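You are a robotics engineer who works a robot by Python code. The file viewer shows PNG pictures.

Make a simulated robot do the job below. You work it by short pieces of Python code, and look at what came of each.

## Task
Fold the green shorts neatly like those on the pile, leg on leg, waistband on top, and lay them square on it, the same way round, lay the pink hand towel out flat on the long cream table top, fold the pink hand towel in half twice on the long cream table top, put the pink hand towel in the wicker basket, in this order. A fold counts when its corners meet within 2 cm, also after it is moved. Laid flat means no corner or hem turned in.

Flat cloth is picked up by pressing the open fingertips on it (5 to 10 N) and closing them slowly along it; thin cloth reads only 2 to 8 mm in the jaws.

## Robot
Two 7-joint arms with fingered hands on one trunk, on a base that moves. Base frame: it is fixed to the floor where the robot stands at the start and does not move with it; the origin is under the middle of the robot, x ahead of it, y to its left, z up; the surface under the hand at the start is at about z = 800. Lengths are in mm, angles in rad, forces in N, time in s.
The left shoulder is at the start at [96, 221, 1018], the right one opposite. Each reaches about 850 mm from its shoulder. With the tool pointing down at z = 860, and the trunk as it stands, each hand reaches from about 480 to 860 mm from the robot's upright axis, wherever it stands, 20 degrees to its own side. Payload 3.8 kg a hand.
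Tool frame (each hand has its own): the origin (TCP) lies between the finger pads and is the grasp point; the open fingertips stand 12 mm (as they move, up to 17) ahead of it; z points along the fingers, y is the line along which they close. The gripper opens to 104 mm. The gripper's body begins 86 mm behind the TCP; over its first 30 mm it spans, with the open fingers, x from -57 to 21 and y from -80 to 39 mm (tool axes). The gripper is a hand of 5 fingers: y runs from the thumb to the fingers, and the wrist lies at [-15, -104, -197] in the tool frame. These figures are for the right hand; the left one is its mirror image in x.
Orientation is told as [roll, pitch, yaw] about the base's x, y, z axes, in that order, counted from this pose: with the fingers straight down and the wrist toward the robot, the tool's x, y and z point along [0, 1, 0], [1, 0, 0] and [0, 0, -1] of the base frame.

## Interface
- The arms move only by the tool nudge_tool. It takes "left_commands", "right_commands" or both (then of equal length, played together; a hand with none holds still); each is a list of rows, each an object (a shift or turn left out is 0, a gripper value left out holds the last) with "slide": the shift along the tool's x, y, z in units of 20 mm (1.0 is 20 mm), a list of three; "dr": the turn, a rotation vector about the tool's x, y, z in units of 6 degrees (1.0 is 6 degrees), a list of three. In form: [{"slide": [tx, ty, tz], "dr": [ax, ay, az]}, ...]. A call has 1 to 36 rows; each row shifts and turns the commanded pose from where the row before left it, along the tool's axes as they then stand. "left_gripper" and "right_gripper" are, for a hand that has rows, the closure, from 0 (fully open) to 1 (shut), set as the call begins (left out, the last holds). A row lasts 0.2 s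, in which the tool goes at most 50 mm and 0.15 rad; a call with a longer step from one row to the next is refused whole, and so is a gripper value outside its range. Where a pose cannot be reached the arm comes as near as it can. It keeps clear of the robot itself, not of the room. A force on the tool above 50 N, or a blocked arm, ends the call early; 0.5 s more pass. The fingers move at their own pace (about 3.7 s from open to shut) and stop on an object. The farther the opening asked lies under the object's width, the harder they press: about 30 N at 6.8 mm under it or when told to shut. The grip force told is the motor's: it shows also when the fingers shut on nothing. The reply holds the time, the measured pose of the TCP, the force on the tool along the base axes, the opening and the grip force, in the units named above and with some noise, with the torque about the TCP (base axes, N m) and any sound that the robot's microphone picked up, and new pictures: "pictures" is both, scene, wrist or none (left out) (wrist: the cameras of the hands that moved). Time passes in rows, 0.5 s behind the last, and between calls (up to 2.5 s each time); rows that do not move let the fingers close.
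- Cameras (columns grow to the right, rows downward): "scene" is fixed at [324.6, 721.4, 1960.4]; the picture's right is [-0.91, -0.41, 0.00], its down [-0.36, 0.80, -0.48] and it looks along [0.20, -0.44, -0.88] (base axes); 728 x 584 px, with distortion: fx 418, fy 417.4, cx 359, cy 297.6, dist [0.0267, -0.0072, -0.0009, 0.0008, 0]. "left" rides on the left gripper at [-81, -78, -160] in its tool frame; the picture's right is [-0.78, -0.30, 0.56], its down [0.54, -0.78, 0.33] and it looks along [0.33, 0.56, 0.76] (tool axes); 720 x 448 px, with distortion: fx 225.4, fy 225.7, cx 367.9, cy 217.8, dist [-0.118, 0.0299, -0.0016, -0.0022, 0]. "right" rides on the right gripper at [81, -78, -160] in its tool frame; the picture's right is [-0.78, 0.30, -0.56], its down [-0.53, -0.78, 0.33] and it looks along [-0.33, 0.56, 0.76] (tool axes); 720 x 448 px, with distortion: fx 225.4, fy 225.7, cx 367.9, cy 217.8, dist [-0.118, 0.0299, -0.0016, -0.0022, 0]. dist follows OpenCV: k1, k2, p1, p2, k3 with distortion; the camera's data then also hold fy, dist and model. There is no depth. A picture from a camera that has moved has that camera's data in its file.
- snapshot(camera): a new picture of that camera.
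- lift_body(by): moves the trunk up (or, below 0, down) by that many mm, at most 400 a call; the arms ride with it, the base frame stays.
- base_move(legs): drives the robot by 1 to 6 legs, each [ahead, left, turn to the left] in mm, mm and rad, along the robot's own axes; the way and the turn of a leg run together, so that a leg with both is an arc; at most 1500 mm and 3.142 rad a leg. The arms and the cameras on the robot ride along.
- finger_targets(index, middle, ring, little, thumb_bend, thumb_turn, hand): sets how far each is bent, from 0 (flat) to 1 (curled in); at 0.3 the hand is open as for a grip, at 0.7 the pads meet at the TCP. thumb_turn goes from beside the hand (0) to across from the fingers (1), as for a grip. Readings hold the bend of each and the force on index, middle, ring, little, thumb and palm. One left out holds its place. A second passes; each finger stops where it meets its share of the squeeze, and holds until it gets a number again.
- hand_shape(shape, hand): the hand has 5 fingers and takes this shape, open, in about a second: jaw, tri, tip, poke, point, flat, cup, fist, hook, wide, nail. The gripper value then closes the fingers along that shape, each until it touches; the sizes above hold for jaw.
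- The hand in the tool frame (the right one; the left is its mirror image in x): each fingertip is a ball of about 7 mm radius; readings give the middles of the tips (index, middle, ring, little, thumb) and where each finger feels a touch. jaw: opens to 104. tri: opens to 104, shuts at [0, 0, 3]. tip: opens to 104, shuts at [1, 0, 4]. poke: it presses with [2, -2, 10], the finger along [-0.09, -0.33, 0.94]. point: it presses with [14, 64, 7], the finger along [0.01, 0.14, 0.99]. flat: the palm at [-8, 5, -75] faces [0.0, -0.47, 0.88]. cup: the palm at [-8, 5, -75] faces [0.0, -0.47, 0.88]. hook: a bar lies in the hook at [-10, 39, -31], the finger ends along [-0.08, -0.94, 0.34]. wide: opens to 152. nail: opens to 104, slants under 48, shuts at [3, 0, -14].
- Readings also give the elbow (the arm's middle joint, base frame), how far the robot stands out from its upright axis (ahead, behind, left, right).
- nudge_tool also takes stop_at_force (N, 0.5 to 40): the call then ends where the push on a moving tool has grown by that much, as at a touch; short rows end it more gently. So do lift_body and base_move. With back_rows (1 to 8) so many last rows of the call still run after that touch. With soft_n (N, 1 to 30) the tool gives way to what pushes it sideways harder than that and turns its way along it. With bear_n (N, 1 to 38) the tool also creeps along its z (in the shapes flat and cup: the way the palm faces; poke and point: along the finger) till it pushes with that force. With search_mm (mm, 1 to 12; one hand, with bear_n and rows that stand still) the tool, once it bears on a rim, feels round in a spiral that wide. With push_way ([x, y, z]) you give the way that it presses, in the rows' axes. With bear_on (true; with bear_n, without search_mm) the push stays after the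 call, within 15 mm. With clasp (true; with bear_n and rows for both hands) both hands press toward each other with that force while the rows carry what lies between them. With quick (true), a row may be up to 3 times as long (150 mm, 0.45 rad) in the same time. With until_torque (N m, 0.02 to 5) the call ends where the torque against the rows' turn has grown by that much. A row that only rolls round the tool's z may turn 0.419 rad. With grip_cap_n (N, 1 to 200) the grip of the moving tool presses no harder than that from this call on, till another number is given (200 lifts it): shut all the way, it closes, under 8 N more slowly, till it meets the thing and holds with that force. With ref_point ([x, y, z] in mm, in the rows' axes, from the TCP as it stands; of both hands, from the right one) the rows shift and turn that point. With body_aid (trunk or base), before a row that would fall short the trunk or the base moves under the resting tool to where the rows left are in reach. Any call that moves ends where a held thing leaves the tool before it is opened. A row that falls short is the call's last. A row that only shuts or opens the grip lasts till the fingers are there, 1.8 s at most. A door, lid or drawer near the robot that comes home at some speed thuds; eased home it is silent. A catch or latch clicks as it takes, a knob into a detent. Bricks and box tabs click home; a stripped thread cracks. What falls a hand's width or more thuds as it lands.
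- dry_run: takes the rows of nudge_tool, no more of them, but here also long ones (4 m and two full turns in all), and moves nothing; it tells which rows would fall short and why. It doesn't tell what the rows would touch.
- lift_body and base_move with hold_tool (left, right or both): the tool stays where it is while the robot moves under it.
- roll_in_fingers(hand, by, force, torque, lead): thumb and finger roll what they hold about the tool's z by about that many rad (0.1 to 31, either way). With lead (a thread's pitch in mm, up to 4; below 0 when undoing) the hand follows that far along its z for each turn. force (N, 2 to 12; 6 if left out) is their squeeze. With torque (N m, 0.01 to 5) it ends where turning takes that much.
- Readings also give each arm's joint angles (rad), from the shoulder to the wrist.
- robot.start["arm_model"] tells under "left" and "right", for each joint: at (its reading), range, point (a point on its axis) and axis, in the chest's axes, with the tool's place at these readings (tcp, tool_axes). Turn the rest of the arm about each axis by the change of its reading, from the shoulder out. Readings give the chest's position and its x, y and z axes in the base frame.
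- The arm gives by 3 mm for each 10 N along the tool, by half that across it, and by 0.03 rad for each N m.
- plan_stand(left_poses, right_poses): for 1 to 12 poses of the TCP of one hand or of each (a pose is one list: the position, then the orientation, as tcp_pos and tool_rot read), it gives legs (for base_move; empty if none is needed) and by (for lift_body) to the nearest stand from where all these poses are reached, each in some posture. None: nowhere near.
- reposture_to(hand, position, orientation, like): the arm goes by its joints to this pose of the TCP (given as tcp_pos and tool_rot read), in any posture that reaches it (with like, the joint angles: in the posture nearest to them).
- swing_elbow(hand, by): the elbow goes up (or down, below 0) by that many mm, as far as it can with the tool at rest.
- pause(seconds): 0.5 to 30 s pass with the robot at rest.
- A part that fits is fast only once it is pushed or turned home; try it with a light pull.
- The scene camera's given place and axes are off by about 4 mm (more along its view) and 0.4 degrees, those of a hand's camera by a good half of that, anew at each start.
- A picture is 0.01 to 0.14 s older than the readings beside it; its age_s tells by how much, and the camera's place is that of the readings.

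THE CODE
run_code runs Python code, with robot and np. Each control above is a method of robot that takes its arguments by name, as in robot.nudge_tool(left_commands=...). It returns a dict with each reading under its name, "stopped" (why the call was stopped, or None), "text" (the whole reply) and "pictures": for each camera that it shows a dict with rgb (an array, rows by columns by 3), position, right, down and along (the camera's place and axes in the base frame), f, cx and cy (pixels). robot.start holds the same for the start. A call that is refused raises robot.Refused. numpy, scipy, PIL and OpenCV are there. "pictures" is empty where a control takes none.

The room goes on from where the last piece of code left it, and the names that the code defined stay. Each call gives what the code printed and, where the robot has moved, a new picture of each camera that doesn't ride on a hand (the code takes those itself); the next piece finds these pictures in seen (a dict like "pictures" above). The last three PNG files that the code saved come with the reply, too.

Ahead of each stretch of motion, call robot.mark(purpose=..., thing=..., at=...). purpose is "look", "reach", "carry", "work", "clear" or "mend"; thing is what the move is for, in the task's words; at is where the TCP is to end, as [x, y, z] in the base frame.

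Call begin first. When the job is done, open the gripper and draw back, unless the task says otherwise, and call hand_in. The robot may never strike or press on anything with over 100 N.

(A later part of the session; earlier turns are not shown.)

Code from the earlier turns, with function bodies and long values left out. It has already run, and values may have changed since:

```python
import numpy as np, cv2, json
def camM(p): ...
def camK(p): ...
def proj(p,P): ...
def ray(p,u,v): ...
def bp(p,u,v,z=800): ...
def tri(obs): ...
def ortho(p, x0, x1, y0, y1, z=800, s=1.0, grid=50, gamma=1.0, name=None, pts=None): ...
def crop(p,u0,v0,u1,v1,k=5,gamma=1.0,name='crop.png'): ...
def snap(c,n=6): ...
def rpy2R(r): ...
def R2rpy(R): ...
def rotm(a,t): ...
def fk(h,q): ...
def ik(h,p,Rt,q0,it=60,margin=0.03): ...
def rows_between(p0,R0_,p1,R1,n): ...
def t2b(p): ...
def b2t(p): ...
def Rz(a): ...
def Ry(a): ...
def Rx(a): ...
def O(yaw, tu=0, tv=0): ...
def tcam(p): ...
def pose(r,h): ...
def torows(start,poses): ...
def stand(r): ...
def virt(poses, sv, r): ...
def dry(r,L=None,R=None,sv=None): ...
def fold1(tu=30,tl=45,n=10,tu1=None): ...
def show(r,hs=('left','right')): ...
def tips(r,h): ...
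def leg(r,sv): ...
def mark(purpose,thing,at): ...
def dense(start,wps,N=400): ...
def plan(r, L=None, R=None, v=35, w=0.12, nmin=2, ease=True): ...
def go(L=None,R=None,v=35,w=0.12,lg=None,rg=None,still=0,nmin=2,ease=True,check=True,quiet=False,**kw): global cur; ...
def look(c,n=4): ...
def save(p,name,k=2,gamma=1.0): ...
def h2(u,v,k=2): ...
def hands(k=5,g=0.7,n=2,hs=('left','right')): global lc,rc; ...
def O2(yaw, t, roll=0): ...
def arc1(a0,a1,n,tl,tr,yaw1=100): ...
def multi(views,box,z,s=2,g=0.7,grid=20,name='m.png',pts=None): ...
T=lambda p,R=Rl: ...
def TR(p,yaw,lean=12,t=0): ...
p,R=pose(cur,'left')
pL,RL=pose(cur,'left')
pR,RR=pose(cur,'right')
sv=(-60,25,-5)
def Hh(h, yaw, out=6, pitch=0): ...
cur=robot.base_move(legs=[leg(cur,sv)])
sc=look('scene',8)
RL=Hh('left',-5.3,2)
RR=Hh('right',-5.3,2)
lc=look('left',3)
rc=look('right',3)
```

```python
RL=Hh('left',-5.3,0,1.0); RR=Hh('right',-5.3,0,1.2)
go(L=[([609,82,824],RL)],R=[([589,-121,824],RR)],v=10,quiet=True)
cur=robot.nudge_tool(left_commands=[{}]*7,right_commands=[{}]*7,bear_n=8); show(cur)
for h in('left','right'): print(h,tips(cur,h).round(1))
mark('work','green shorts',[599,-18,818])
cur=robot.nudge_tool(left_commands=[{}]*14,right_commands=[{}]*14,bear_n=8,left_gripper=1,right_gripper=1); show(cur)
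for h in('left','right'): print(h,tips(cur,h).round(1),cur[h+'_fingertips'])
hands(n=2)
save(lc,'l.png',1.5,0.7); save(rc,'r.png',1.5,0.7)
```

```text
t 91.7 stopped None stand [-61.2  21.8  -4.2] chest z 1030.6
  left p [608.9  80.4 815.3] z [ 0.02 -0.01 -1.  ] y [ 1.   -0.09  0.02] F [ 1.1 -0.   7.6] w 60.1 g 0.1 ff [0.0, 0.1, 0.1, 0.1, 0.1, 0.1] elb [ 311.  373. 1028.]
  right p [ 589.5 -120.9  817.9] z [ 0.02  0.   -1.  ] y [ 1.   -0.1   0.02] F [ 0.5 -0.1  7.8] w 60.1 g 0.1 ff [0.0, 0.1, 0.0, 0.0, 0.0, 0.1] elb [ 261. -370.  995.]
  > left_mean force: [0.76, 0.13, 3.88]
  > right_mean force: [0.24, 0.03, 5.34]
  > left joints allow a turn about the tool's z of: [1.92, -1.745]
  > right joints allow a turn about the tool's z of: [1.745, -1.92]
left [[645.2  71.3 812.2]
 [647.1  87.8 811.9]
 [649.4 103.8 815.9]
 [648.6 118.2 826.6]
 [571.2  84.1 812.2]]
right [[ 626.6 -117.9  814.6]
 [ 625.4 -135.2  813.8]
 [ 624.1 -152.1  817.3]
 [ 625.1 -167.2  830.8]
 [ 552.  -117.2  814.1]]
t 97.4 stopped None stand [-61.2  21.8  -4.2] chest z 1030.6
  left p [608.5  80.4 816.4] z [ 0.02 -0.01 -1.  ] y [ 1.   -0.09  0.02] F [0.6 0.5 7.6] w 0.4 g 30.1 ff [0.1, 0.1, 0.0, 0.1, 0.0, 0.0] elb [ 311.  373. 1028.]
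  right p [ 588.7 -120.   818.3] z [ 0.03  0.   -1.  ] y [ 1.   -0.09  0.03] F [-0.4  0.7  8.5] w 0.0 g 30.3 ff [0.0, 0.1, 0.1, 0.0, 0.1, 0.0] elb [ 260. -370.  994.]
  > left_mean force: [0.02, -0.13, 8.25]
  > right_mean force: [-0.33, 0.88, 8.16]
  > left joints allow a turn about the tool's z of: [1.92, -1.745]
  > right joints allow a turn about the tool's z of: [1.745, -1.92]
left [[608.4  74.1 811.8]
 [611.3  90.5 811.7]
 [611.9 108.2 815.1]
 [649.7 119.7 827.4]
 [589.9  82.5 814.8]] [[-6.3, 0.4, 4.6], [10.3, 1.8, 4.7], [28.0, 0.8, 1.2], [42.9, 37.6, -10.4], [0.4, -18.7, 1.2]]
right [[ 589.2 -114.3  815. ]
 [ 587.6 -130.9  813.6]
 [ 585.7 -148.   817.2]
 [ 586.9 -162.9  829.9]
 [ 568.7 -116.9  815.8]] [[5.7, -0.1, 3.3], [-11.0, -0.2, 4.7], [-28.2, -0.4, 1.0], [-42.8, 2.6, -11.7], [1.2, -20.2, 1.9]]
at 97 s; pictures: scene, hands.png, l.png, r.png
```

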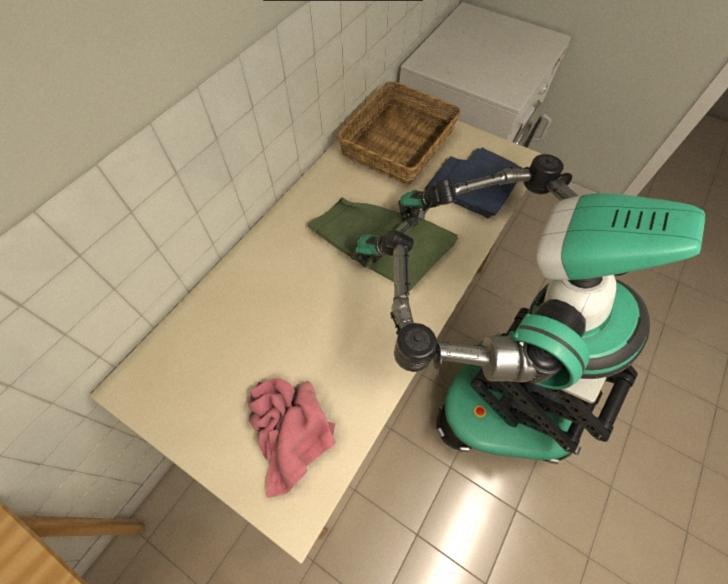

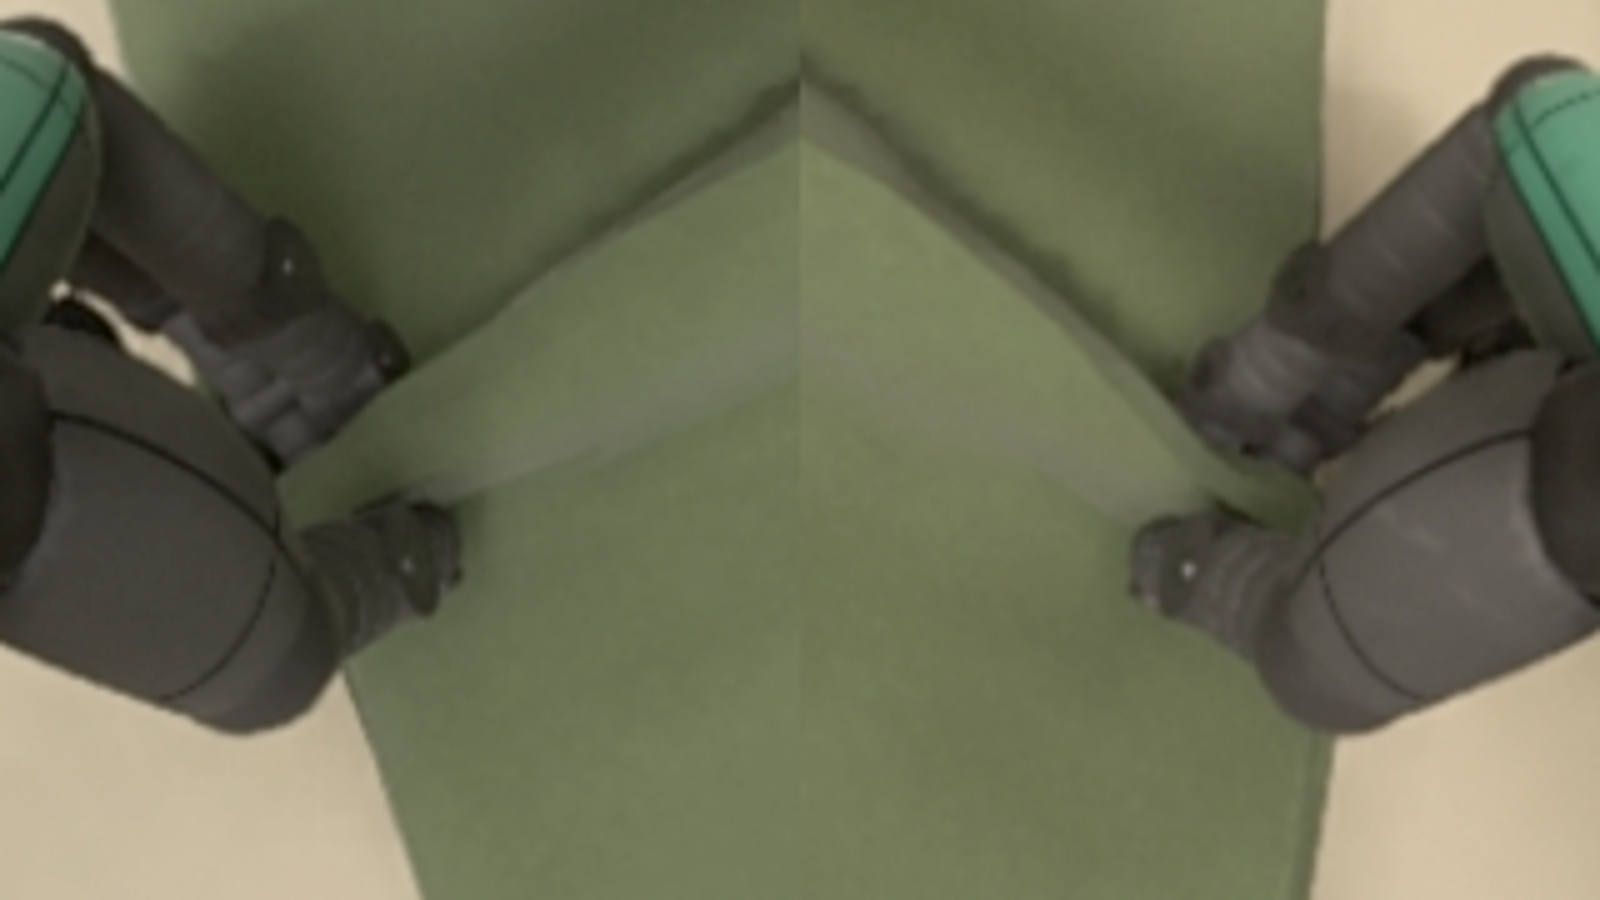

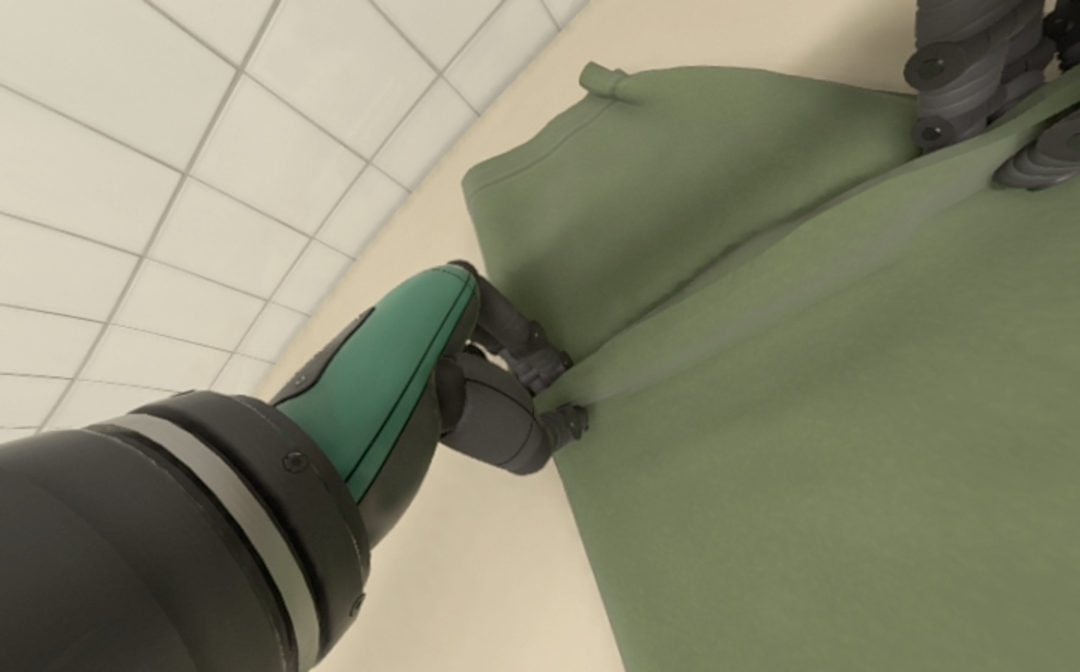

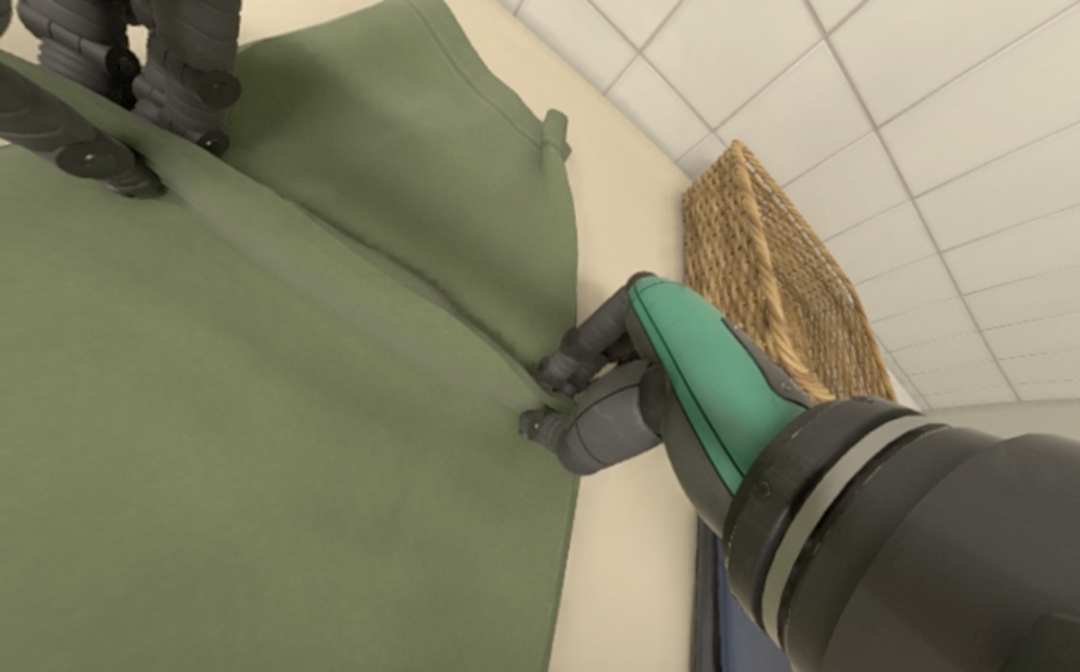

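```python
pL,RL=pose(cur,'left'); pR,RR=pose(cur,'right')
mark('carry','green shorts',[590,-18,1120])
go(L=[(pL+[0,0,95],RL)],R=[(pR+[0,0,93],RR)],v=14)
for h in('left','right'): print(h,cur[h+'_fingertips'])
lc=look('left',2); rc=look('right',2); sc=look('scene',4)
save(lc,'l.png',1.5,0.7); save(rc,'r.png',1.5,0.7)
crop(sc,290,160,480,310,k=6,gamma=0.6,name='c1.png')
```

```text
t 100.1 stopped None stand [-61.2  21.8  -4.2] chest z 1030.1
  left p [610.   80.3 906.9] z [ 0.02 -0.   -1.  ] y [ 1.   -0.09  0.02] F [ 0.5 -0.3 -0.9] w 0.0 g 29.2 ff [0.1, 0.1, 0.0, 0.1, 0.0, 0.0] elb [ 309.  370. 1063.]
  right p [ 590.5 -121.1  905.2] z [ 0.02 -0.   -1.  ] y [ 1.   -0.09  0.02] F [-0.   0.9 -0.8] w 0.0 g 30.1 ff [0.0, 0.0, 0.0, 0.0, 0.0, 0.1] elb [ 265. -365. 1029.]
  > left joints allow a turn about the tool's z of: [1.745, -1.745]
  > right joints allow a turn about the tool's z of: [1.745, -1.92]
left [[-6.3, 0.4, 4.6], [9.6, 1.9, 4.8], [27.9, 1.6, 0.6], [43.1, 39.2, -11.2], [0.2, -17.8, 1.6]]
right [[5.7, -0.1, 3.3], [-11.1, 0.9, 5.0], [-28.2, -0.4, 1.0], [-42.8, 2.6, -11.7], [1.9, -19.3, 2.3]]
at 100 s; pictures: scene, l.png, r.png, c1.png
```

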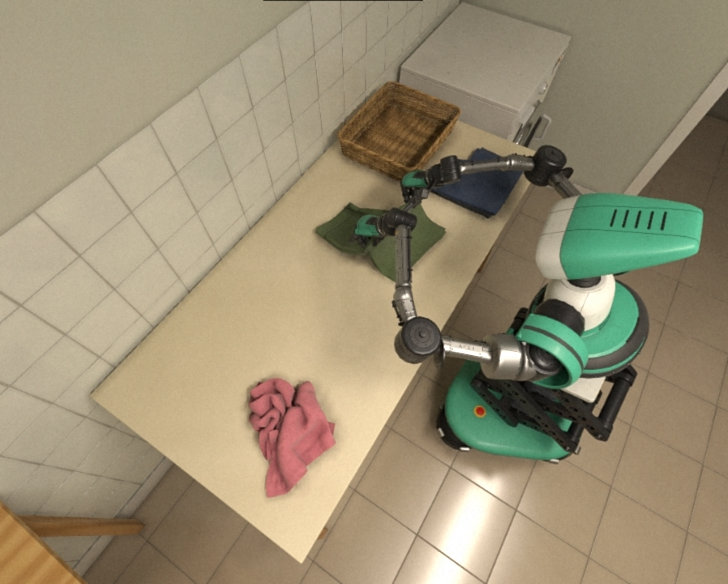

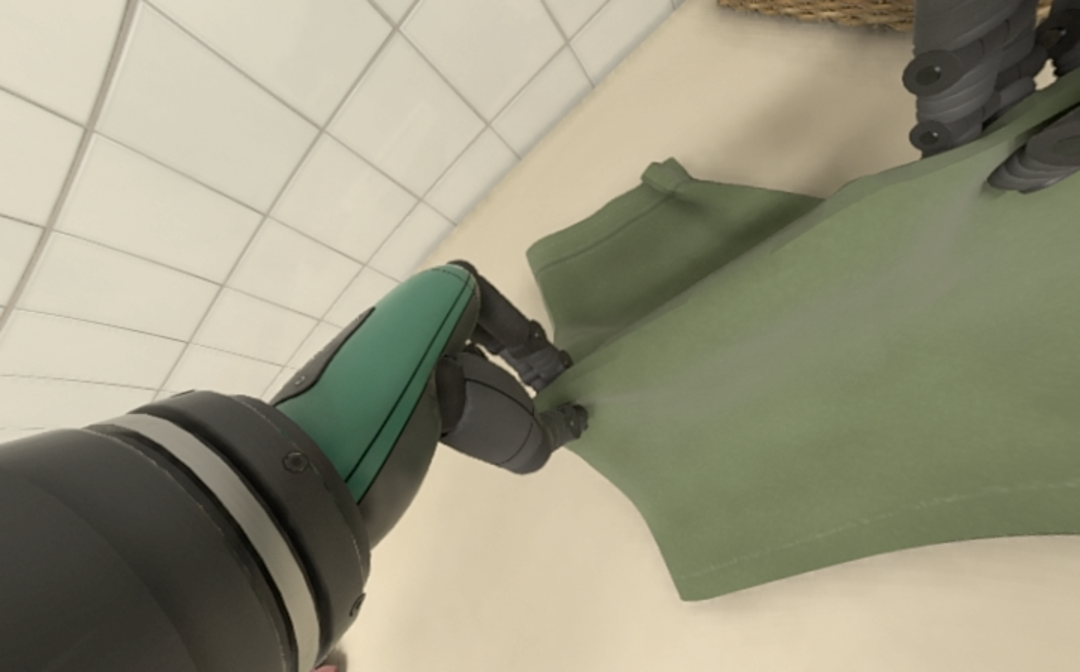

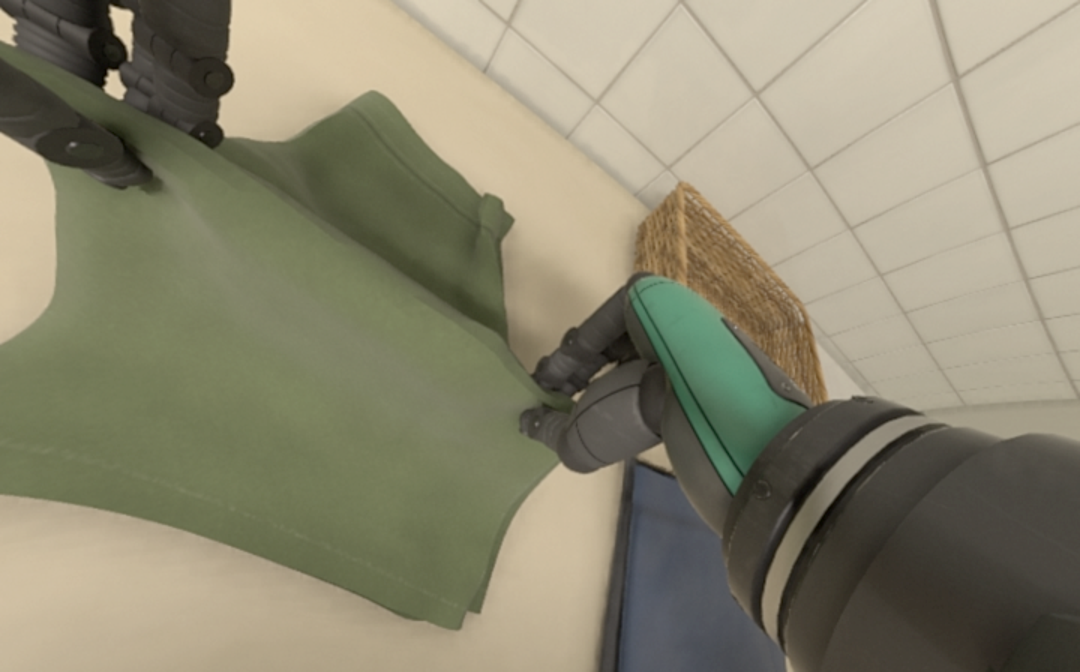

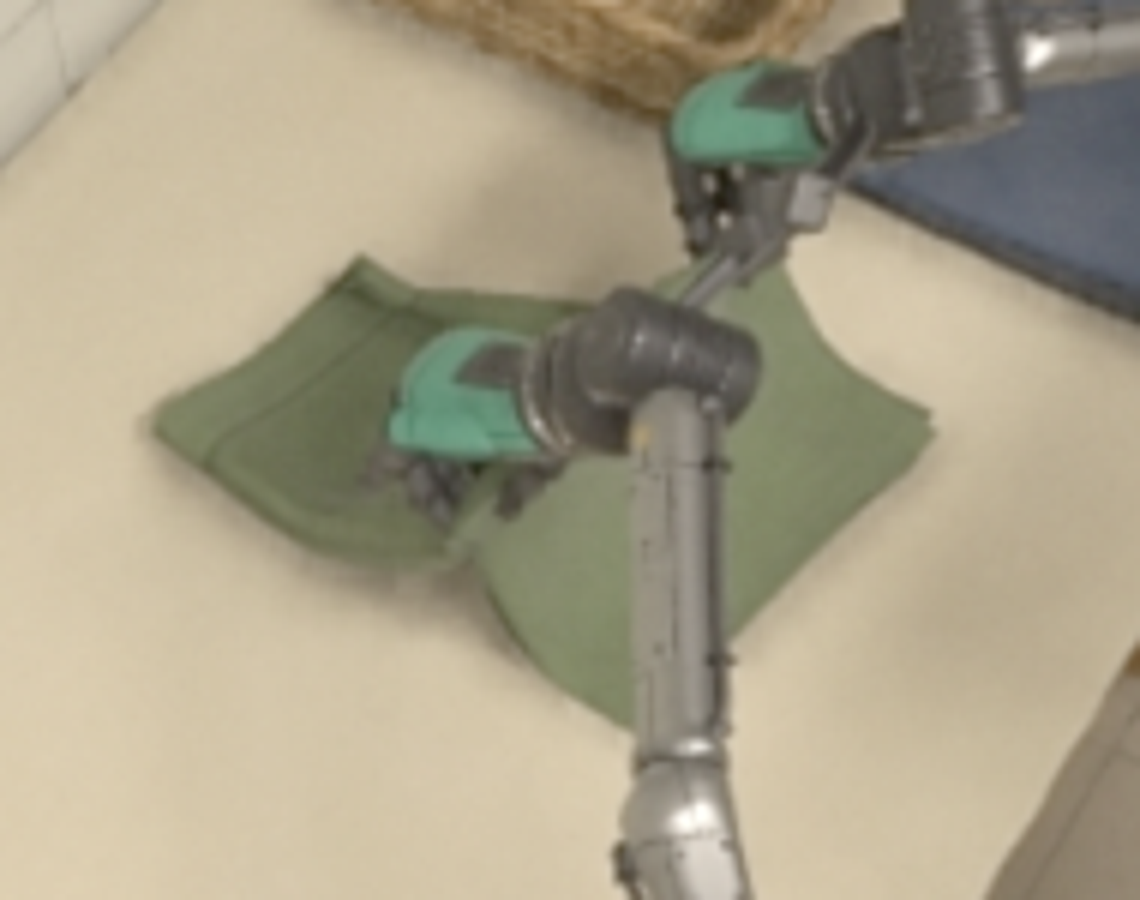

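```python
def pair(u,z,pitch,vl=-324,sep=202.3,yaw=0,du=0):
    return ([u+du,vl,z],Hh('left',yaw,0,pitch)),([u-du,vl-sep,z],Hh('right',yaw,0,pitch))
lay=[(615,1088,3),(592,1048,6),(562,1010,12),(520,982,20),(450,933,32),(395,885,41),(357,850,45)]
Lp=[pair(*w)[0] for w in lay]; Rp=[pair(*w)[1] for w in lay]
for u0 in(-90,-120,-150): print(u0,dry(cur,Lp,Rp,sv=(u0,-446,1.3))[:400])
pL,RL=pose(cur,'left'); pR,RR=pose(cur,'right')
go(L=[([pL[0],pL[1],1095],RL)],R=[([pR[0],pR[1],1096],RR)],v=20)
lc=look('left',2); rc=look('right',2); sc=look('scene',4)
save(lc,'l.png',1.5,0.7); save(rc,'r.png',1.5,0.7)
crop(sc,290,140,480,310,k=6,gamma=0.6,name='c1.png')
```

```text
-90 left hand would fall short: row 6, 7 (row 6: joint 4 at its end (1 is at the shoulder); short by 52.0 mm and 0.105 rad; the last pose is in reach with the trunk moved by 100.0 mm; with body_aid the robot looks for a place from which the rows are in reach)
right hand would fall short: row 6, 7 (row 6: joint 4 at its end (1 is at the shoulder); short by 48.0 mm and 0.087 rad; the last pose is in rea
-120 left hand would fall short: row 6, 7 (row 6: joint 4 at its end (1 is at the shoulder); short by 19.0 mm and 0.035 rad; the last pose is in reach with the trunk moved by 50.0 mm; with body_aid the robot looks for a place from which the rows are in reach)
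right hand would fall short: row 6, 7 (row 6: joint 4 at its end (1 is at the shoulder); short by 13.0 mm and 0.035 rad; the last pose is in reac
-150 left hand would fall short: row 7 (row 7: joint 4 at its end (1 is at the shoulder); short by 21.0 mm and 0.035 rad; the last pose is in reach with the trunk moved by 50.0 mm; with body_aid the robot looks for a place from which the rows are in reach)
right hand would fall short: row 7 (row 7: joint 4 at its end (1 is at the shoulder); short by 6.0 mm and 0.0 rad; the last pose is in reach with th
t 102.9 stopped None stand [-61.2  21.8  -4.2] chest z 1031.0
  left p [ 610.3   80.7 1094. ] z [ 0.02 -0.   -1.  ] y [ 1.   -0.1   0.02] F [ 0.4 -1.1 -1.4] w 0.0 g 30.3 ff [0.0, 0.0, 0.0, 0.0, 0.1, 0.0] elb [ 304.  323. 1141.]
  right p [ 590.4 -121.9 1096.3] z [ 0.02  0.   -1.  ] y [ 1.   -0.09  0.02] F [ 0.2  1.2 -1.4] w 0.0 g 29.8 ff [0.0, 0.0, 0.1, 0.0, 0.0, 0.1] elb [ 273. -315. 1117.]
  > left joints allow a turn about the tool's z of: [1.222, -1.222]
  > right joints allow a turn about the tool's z of: [1.222, -1.396]
at 106 s; pictures: scene, l.png, r.png, c1.png
```

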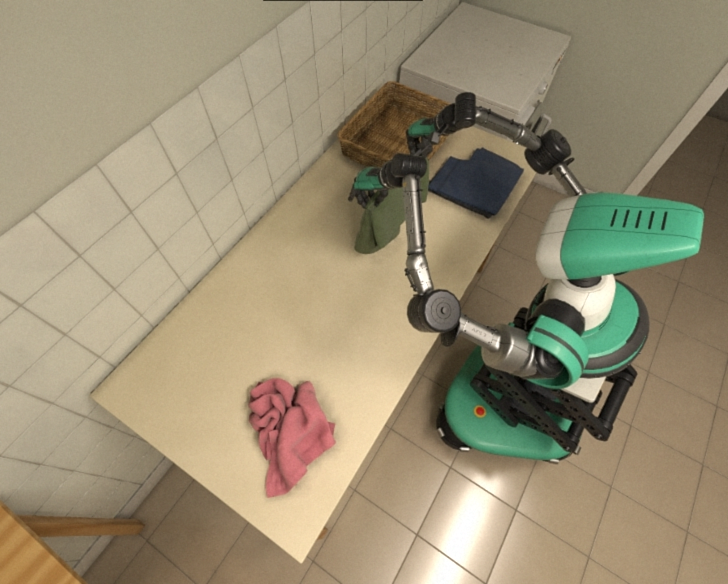

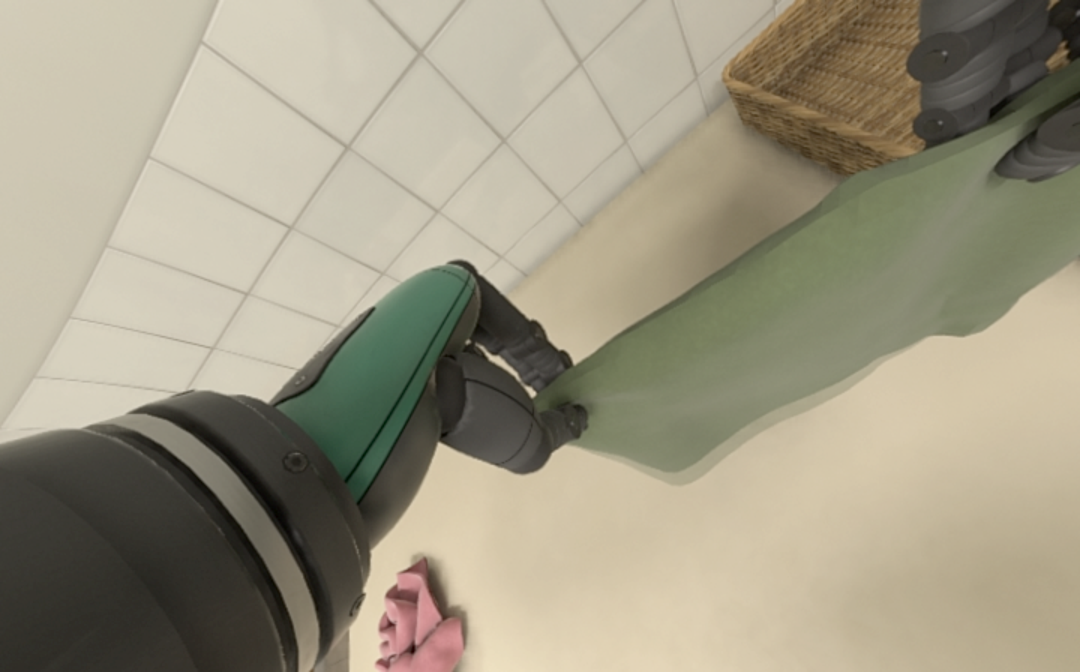

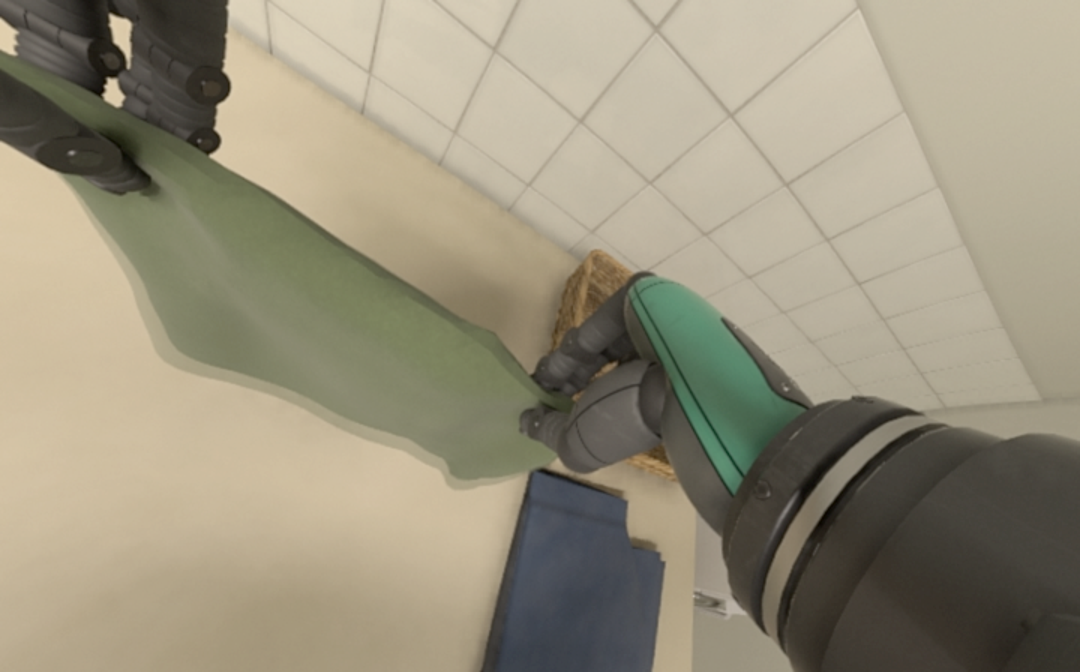

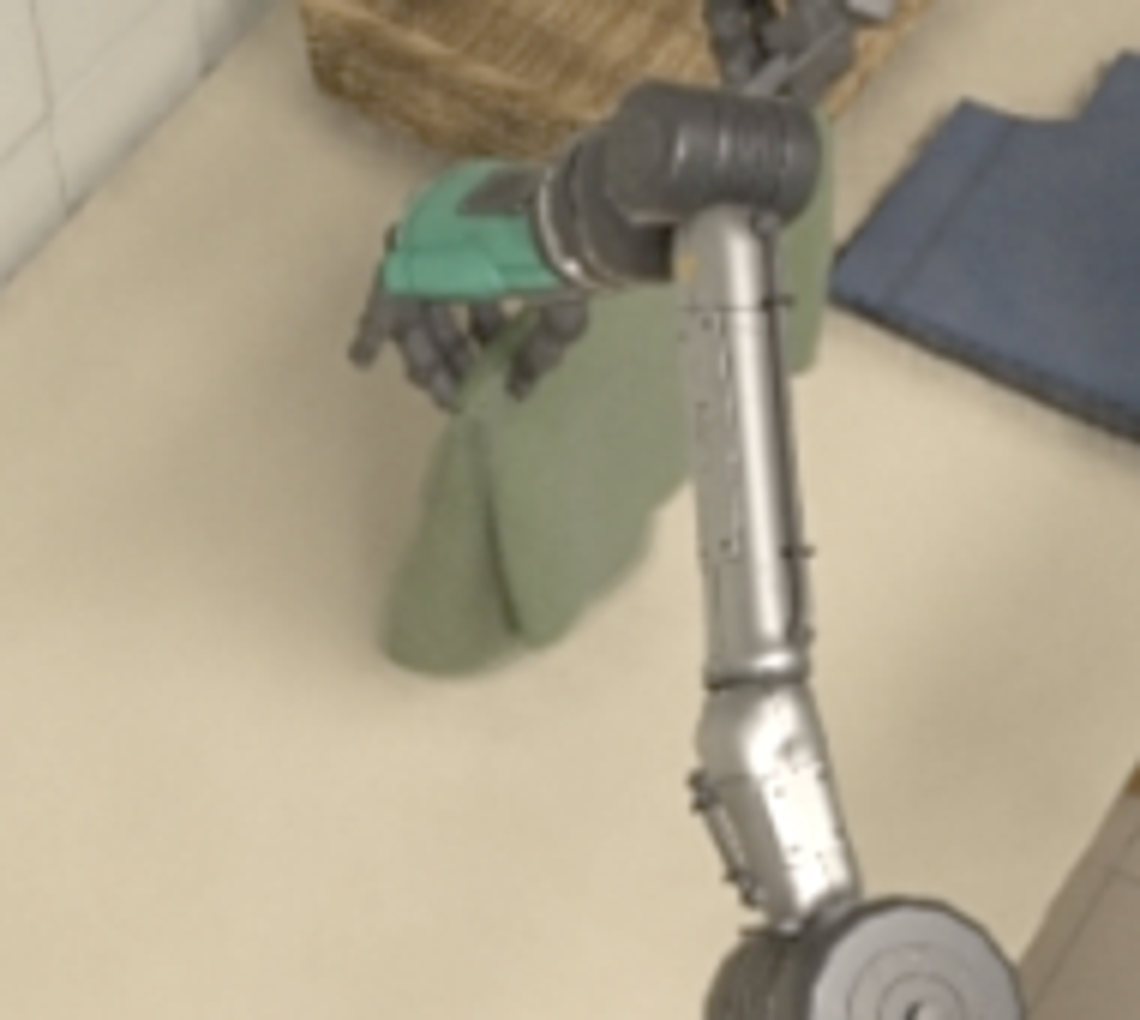

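```python
lay2=lay+[(318,852,45)]
Lp=[pair(*w)[0] for w in lay2]; Rp=[pair(*w)[1] for w in lay2]
for u0 in(-180,-200,-220): print(u0,[l[:130] for l in dry(cur,Lp,Rp,sv=(u0,-446,1.3)).split('\n')])
print('hem inner',tri([(lc,*h2(683,486,1.5)),(rc,*h2(178,368,1.5)),(sc,290+545/6-.5,140+645/6-.5)]))
print('hem outer',tri([(lc,*h2(975,336,1.5)),(rc,*h2(455,489,1.5))]))
for z in (835,845,855): print(z,bp(sc,290+400/6,140+665/6,z).round(0),bp(sc,290+500/6,140+665/6,z).round(0))
for z in (812,824): 
    print(z,[bp(rc,*h2(u,v,1.5),z=z).round(0) for u,v in((533,473),(627,502),(631,548),(659,553),(665,562))])
sp=look('scene',2)
print(tri([(rc,*h2(627,502,1.5)),(sp,290+965/6-.5,140+99/6-.5)]),tri([(rc,*h2(533,473,1.5)),(sp,290+835/6-.5,140+280/6-.5)]))
```

```text
-180 ['left hand would fall short: row 1, 8 (row 1: the arm is stretched; short by 34.0 mm and 0.0 rad; the last pose is in reach with th', 'right hand would fall short: row 1, 8 (row 1: the arm is stretched; short by 27.0 mm and 0.0 rad; the last pose is in reach with t']
-200 ['left hand would fall short: row 1 (row 1: the arm is stretched; short by 55.0 mm and 0.0 rad; another posture of the arm reaches t', 'right hand would fall short: row 1 (row 1: the arm is stretched; short by 49.0 mm and 0.0 rad; another posture of the arm reaches ']
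-220 ['left hand would fall short: row 1, 2 (row 1: the arm is stretched; short by 76.0 mm and 0.0 rad; another posture of the arm reache', 'right hand would fall short: row 1, 2 (row 1: the arm is stretched; short by 70.0 mm and 0.0 rad; another posture of the arm reach']
hem inner (array([556.19338668,  89.61865158, 917.04283771]), [np.float64(5.3303397790474945), np.float64(3.2041354096313532), np.float64(8.13193660876856)])
hem outer (array([ 535.12869557, -140.6799304 ,  943.11089014]), [np.float64(0.9905946134926527), np.float64(0.9905946134922788)])
835 [649.  93. 835.] [603.  63. 835.]
845 [646.  98. 845.] [600.  69. 845.]
855 [642. 104. 855.] [596.  76. 855.]
812 [array([ 595., -289.,  812.]), array([ 597., -480.,  812.]), array([ 529., -501.,  812.]), array([ 531., -571.,  812.]), array([ 519., -588.,  812.])]
824 [array([ 592., -282.,  824.]), array([ 595., -468.,  824.]), array([ 529., -488.,  824.]), array([ 530., -556.,  824.]), array([ 519., -573.,  824.])]
(array([ 600.06593677, -504.75233251,  791.38313517]), [np.float64(2.9942198972879717), np.float64(2.99421989728786)]) (array([ 583.87195712, -271.55091963,  846.23292601]), [np.float64(5.021568577339097), np.float64(5.02156857733935)])
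at 107 s; pictures: scene
```

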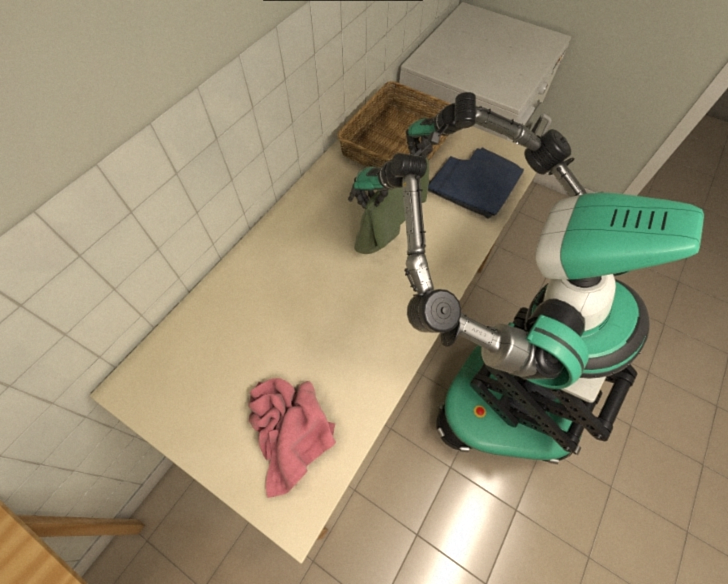

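```python
lay=[(565,1095,30),(560,1045,32),(550,992,34),(500,980,36),(445,937,40),(392,885,44),(357,850,45),(318,852,45)]
Lp=[pair(*w)[0] for w in lay]; Rp=[pair(*w)[1] for w in lay]
sv=(-205,-446,1.3)
t=dry(cur,Lp,Rp,sv=sv); print(t[:500])
if 'fall short' not in t:
    mark('carry','green shorts',[357,-425,850])
    cur=robot.base_move(legs=[leg(cur,sv)]); show(cur)
    a,b=pair(560,1092,30)
    go(L=[a],R=[b],v=14,w=0.06)
    lc=look('left',2); rc=look('right',2); sc=look('scene',4)
    save(lc,'l.png',1.5,0.7); save(rc,'r.png',1.5,0.7)
    crop(sc,400,80,560,230,k=7,gamma=0.6,name='c1.png')
```

```text
every row is in reach
t 110.4 stopped None stand [-199.1 -437.3    1.4] chest z 1030.9
  left p [ 462.5 -317.8 1094.5] z [ 0.01 -0.   -1.  ] y [ 1.   -0.    0.01] F [ 0.2 -0.8 -1.2] w 0.0 g 30.4 ff [0.1, 0.0, 0.1, 0.0, 0.0, 0.0] elb [ 135. -107. 1141.]
  right p [ 461.9 -521.3 1095.8] z [ 0.02  0.   -1.  ] y [1.   0.   0.02] F [ 0.   1.3 -1.1] w 0.0 g 30.3 ff [0.0, 0.0, 0.0, 0.1, 0.0, 0.1] elb [ 164. -743. 1117.]
t 114.3 stopped None stand [-199.1 -437.3    1.4] chest z 1031.5
  left p [ 560.2 -323.1 1092. ] z [ 0.5   0.   -0.87] y [0.87 0.   0.5 ] F [ 0.1  0.1 -1.5] w 0.0 g 29.8 ff [0.0, 0.1, 0.0, 0.0, 0.0, 0.0] elb [ 141.  -93. 1113.]
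  right p [ 559.6 -525.4 1092.3] z [ 0.5  -0.   -0.87] y [ 0.87 -0.    0.5 ] F [-0.3  0.7 -1.5] w 0.0 g 30.0 ff [0.0, 0.0, 0.0, 0.0, 0.0, 0.1] elb [ 167. -765. 1081.]
  > left joints allow a turn about the tool's z of: [1.396, -1.222]
  > right joints allow a turn about the tool's z of: [1.396, -1.396]
at 114 s; pictures: scene, l.png, r.png, c1.png
```

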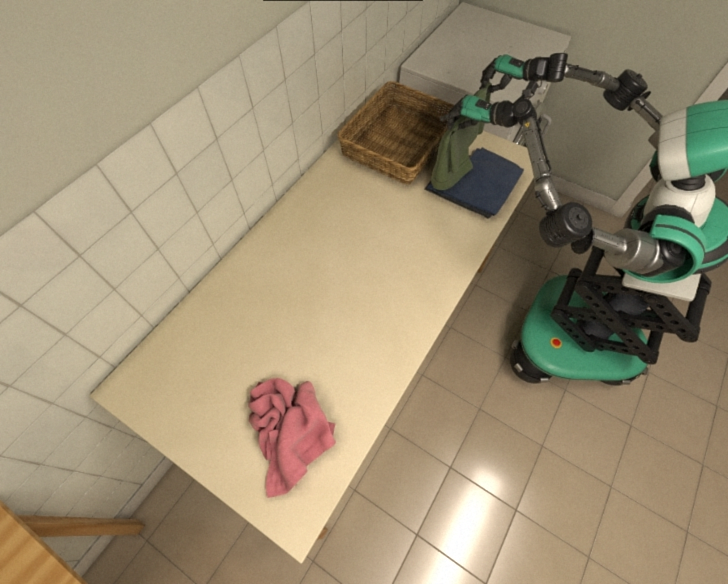

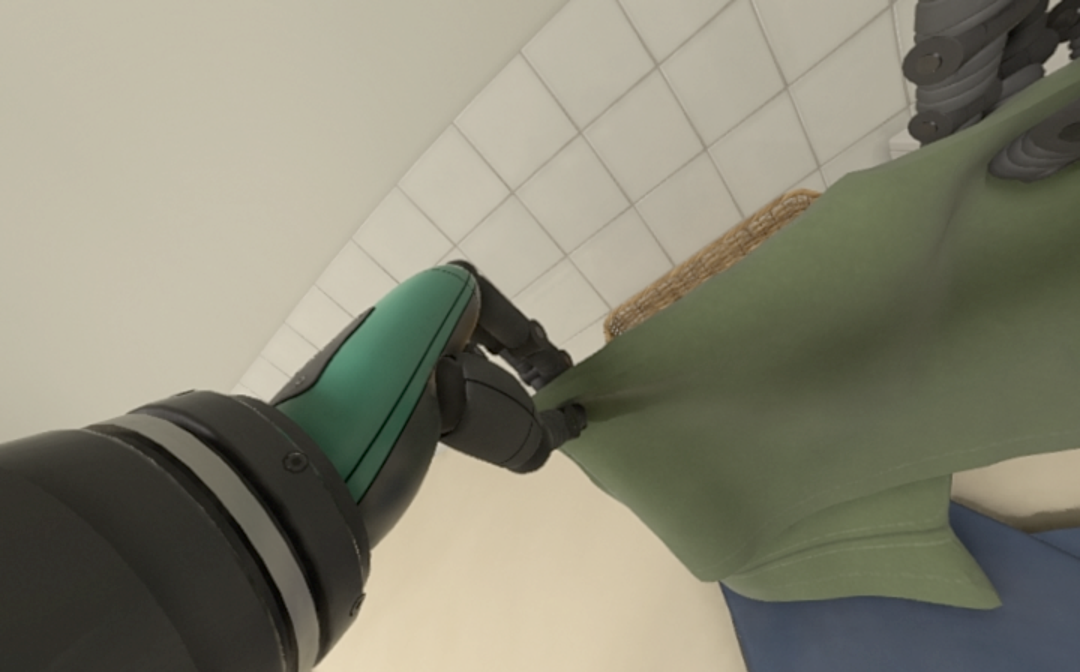

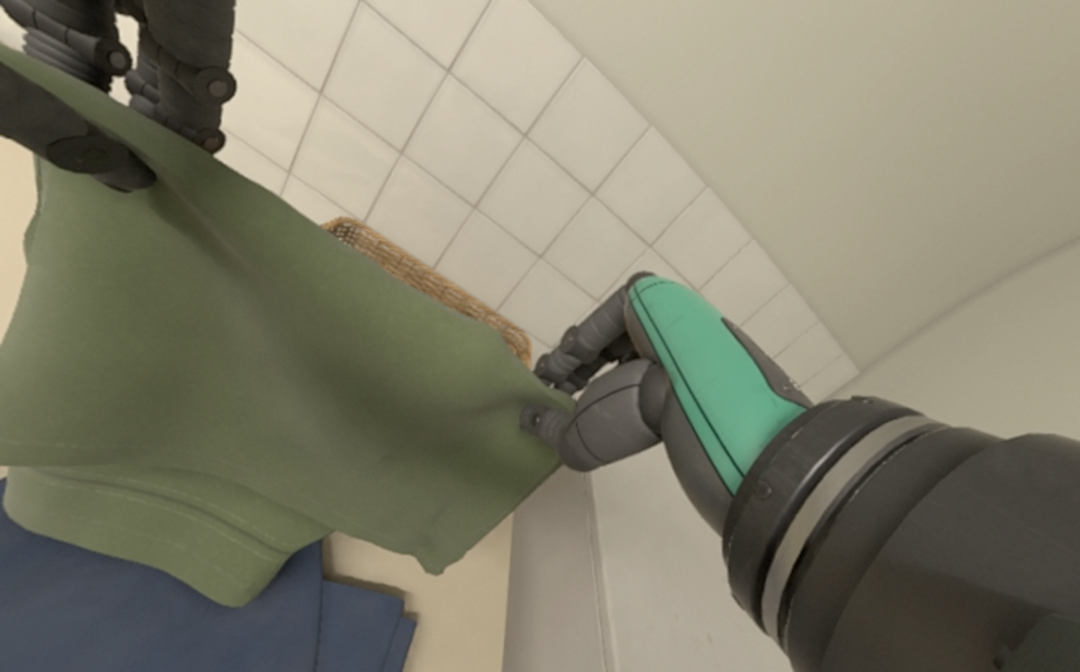

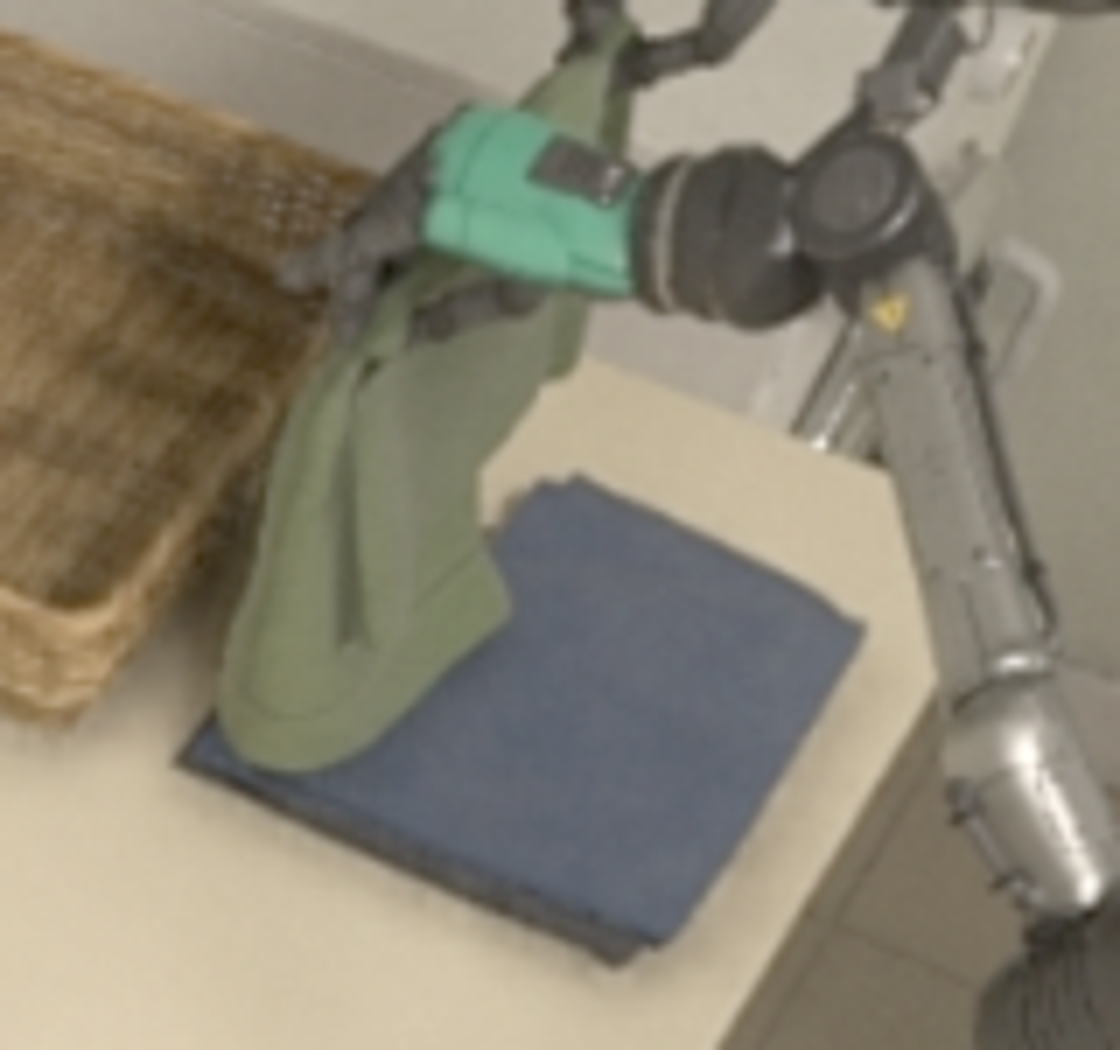

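```python
def S(u,v,u0=400,v0=80,k=7): return (sc,u0+(u+.5)/k-.5,v0+(v+.5)/k-.5)
def Lc(u,v,k=1.5): return (lc,*h2(u,v,k))
def Rc(u,v,k=1.5): return (rc,*h2(u,v,k))
def pt(n,*obs):
    X,r=tri(obs); print(n,X.round(1),np.round(r,1)); return X
pt('waist outer',Lc(1000,605),Rc(237,606),S(510,615))
pt('waist outer LR',Lc(1000,605),Rc(237,606))
pt('waist seam outer',Lc(950,525),Rc(290,556),S(487,550))
pt('hem outer',Rc(437,574),S(550,385))
pt('hem inner',Lc(706,581),S(368,648))
pt('pile hem notch',Lc(1033,532),Rc(324,581),S(497,530))
pt('pile hem corner',Rc(417,622),S(578,475))
pt('pile hem corner2',Rc(404,599),S(535,487))
pt('pile far left',Lc(720,585),S(195,755))
```

```text
waist outer [ 493.8 -454.4  835.2] [6.7 7.7 4. ]
waist outer LR [ 475.7 -447.6  919.3] [2.6 2.6]
waist seam outer [ 520.3 -465.2  860.1] [5.8 7.4 6.5]
hem outer [ 537.2 -573.   877.3] [3.3 3.3]
hem inner [ 518.1 -315.2  907.5] [3.3 3.3]
pile hem notch [ 520.5 -498.   842.7] [5.6 4.9 1.1]
pile hem corner [ 514.1 -588.5  818.2] [6.1 6.1]
pile hem corner2 [ 530.5 -571.3  815.1] [5.7 5.7]
pile far left [ 568.6 -294.9  807.2] [23.2 23.2]
at 114 s; pictures: none, as the robot has not moved
```

```python
a,b=pair(585,1125,30)
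a0,b0=pair(565,1118,30)
go(L=[a0,a],R=[b0,b],v=10,w=0.06,still=2)
lc=look('left',2); rc=look('right',2); sc=look('scene',4)
save(lc,'l.png',1.5,0.7); save(rc,'r.png',1.5,0.7)
crop(sc,400,70,560,220,k=7,gamma=0.6,name='c1.png')
```

```text
t 116.3 stopped None stand [-199.1 -437.3    1.4] chest z 1031.0
  left p [ 584.7 -324.6 1125.1] z [ 0.5   0.   -0.87] y [0.87 0.   0.5 ] F [ 0.1 -0.1 -1.7] w 0.0 g 29.9 ff [0.0, 0.1, 0.1, 0.0, 0.0, 0.0] elb [ 150. -125. 1124.]
  right p [ 585.1 -526.3 1125. ] z [ 0.5  -0.   -0.87] y [ 0.87 -0.    0.5 ] F [-0.2  0.8 -1. ] w 0.0 g 29.5 ff [0.1, 0.0, 0.0, 0.1, 0.0, 0.0] elb [ 172. -736. 1100.]
  > left_mean force: [0.11, -0.15, -1.68]
  > right_mean force: [0.06, 0.99, -1.19]
  > left joints allow a turn about the tool's z of: [1.047, -1.047]
  > right joints allow a turn about the tool's z of: [1.047, -1.047]
at 118 s; pictures: scene, l.png, r.png, c1.png
```

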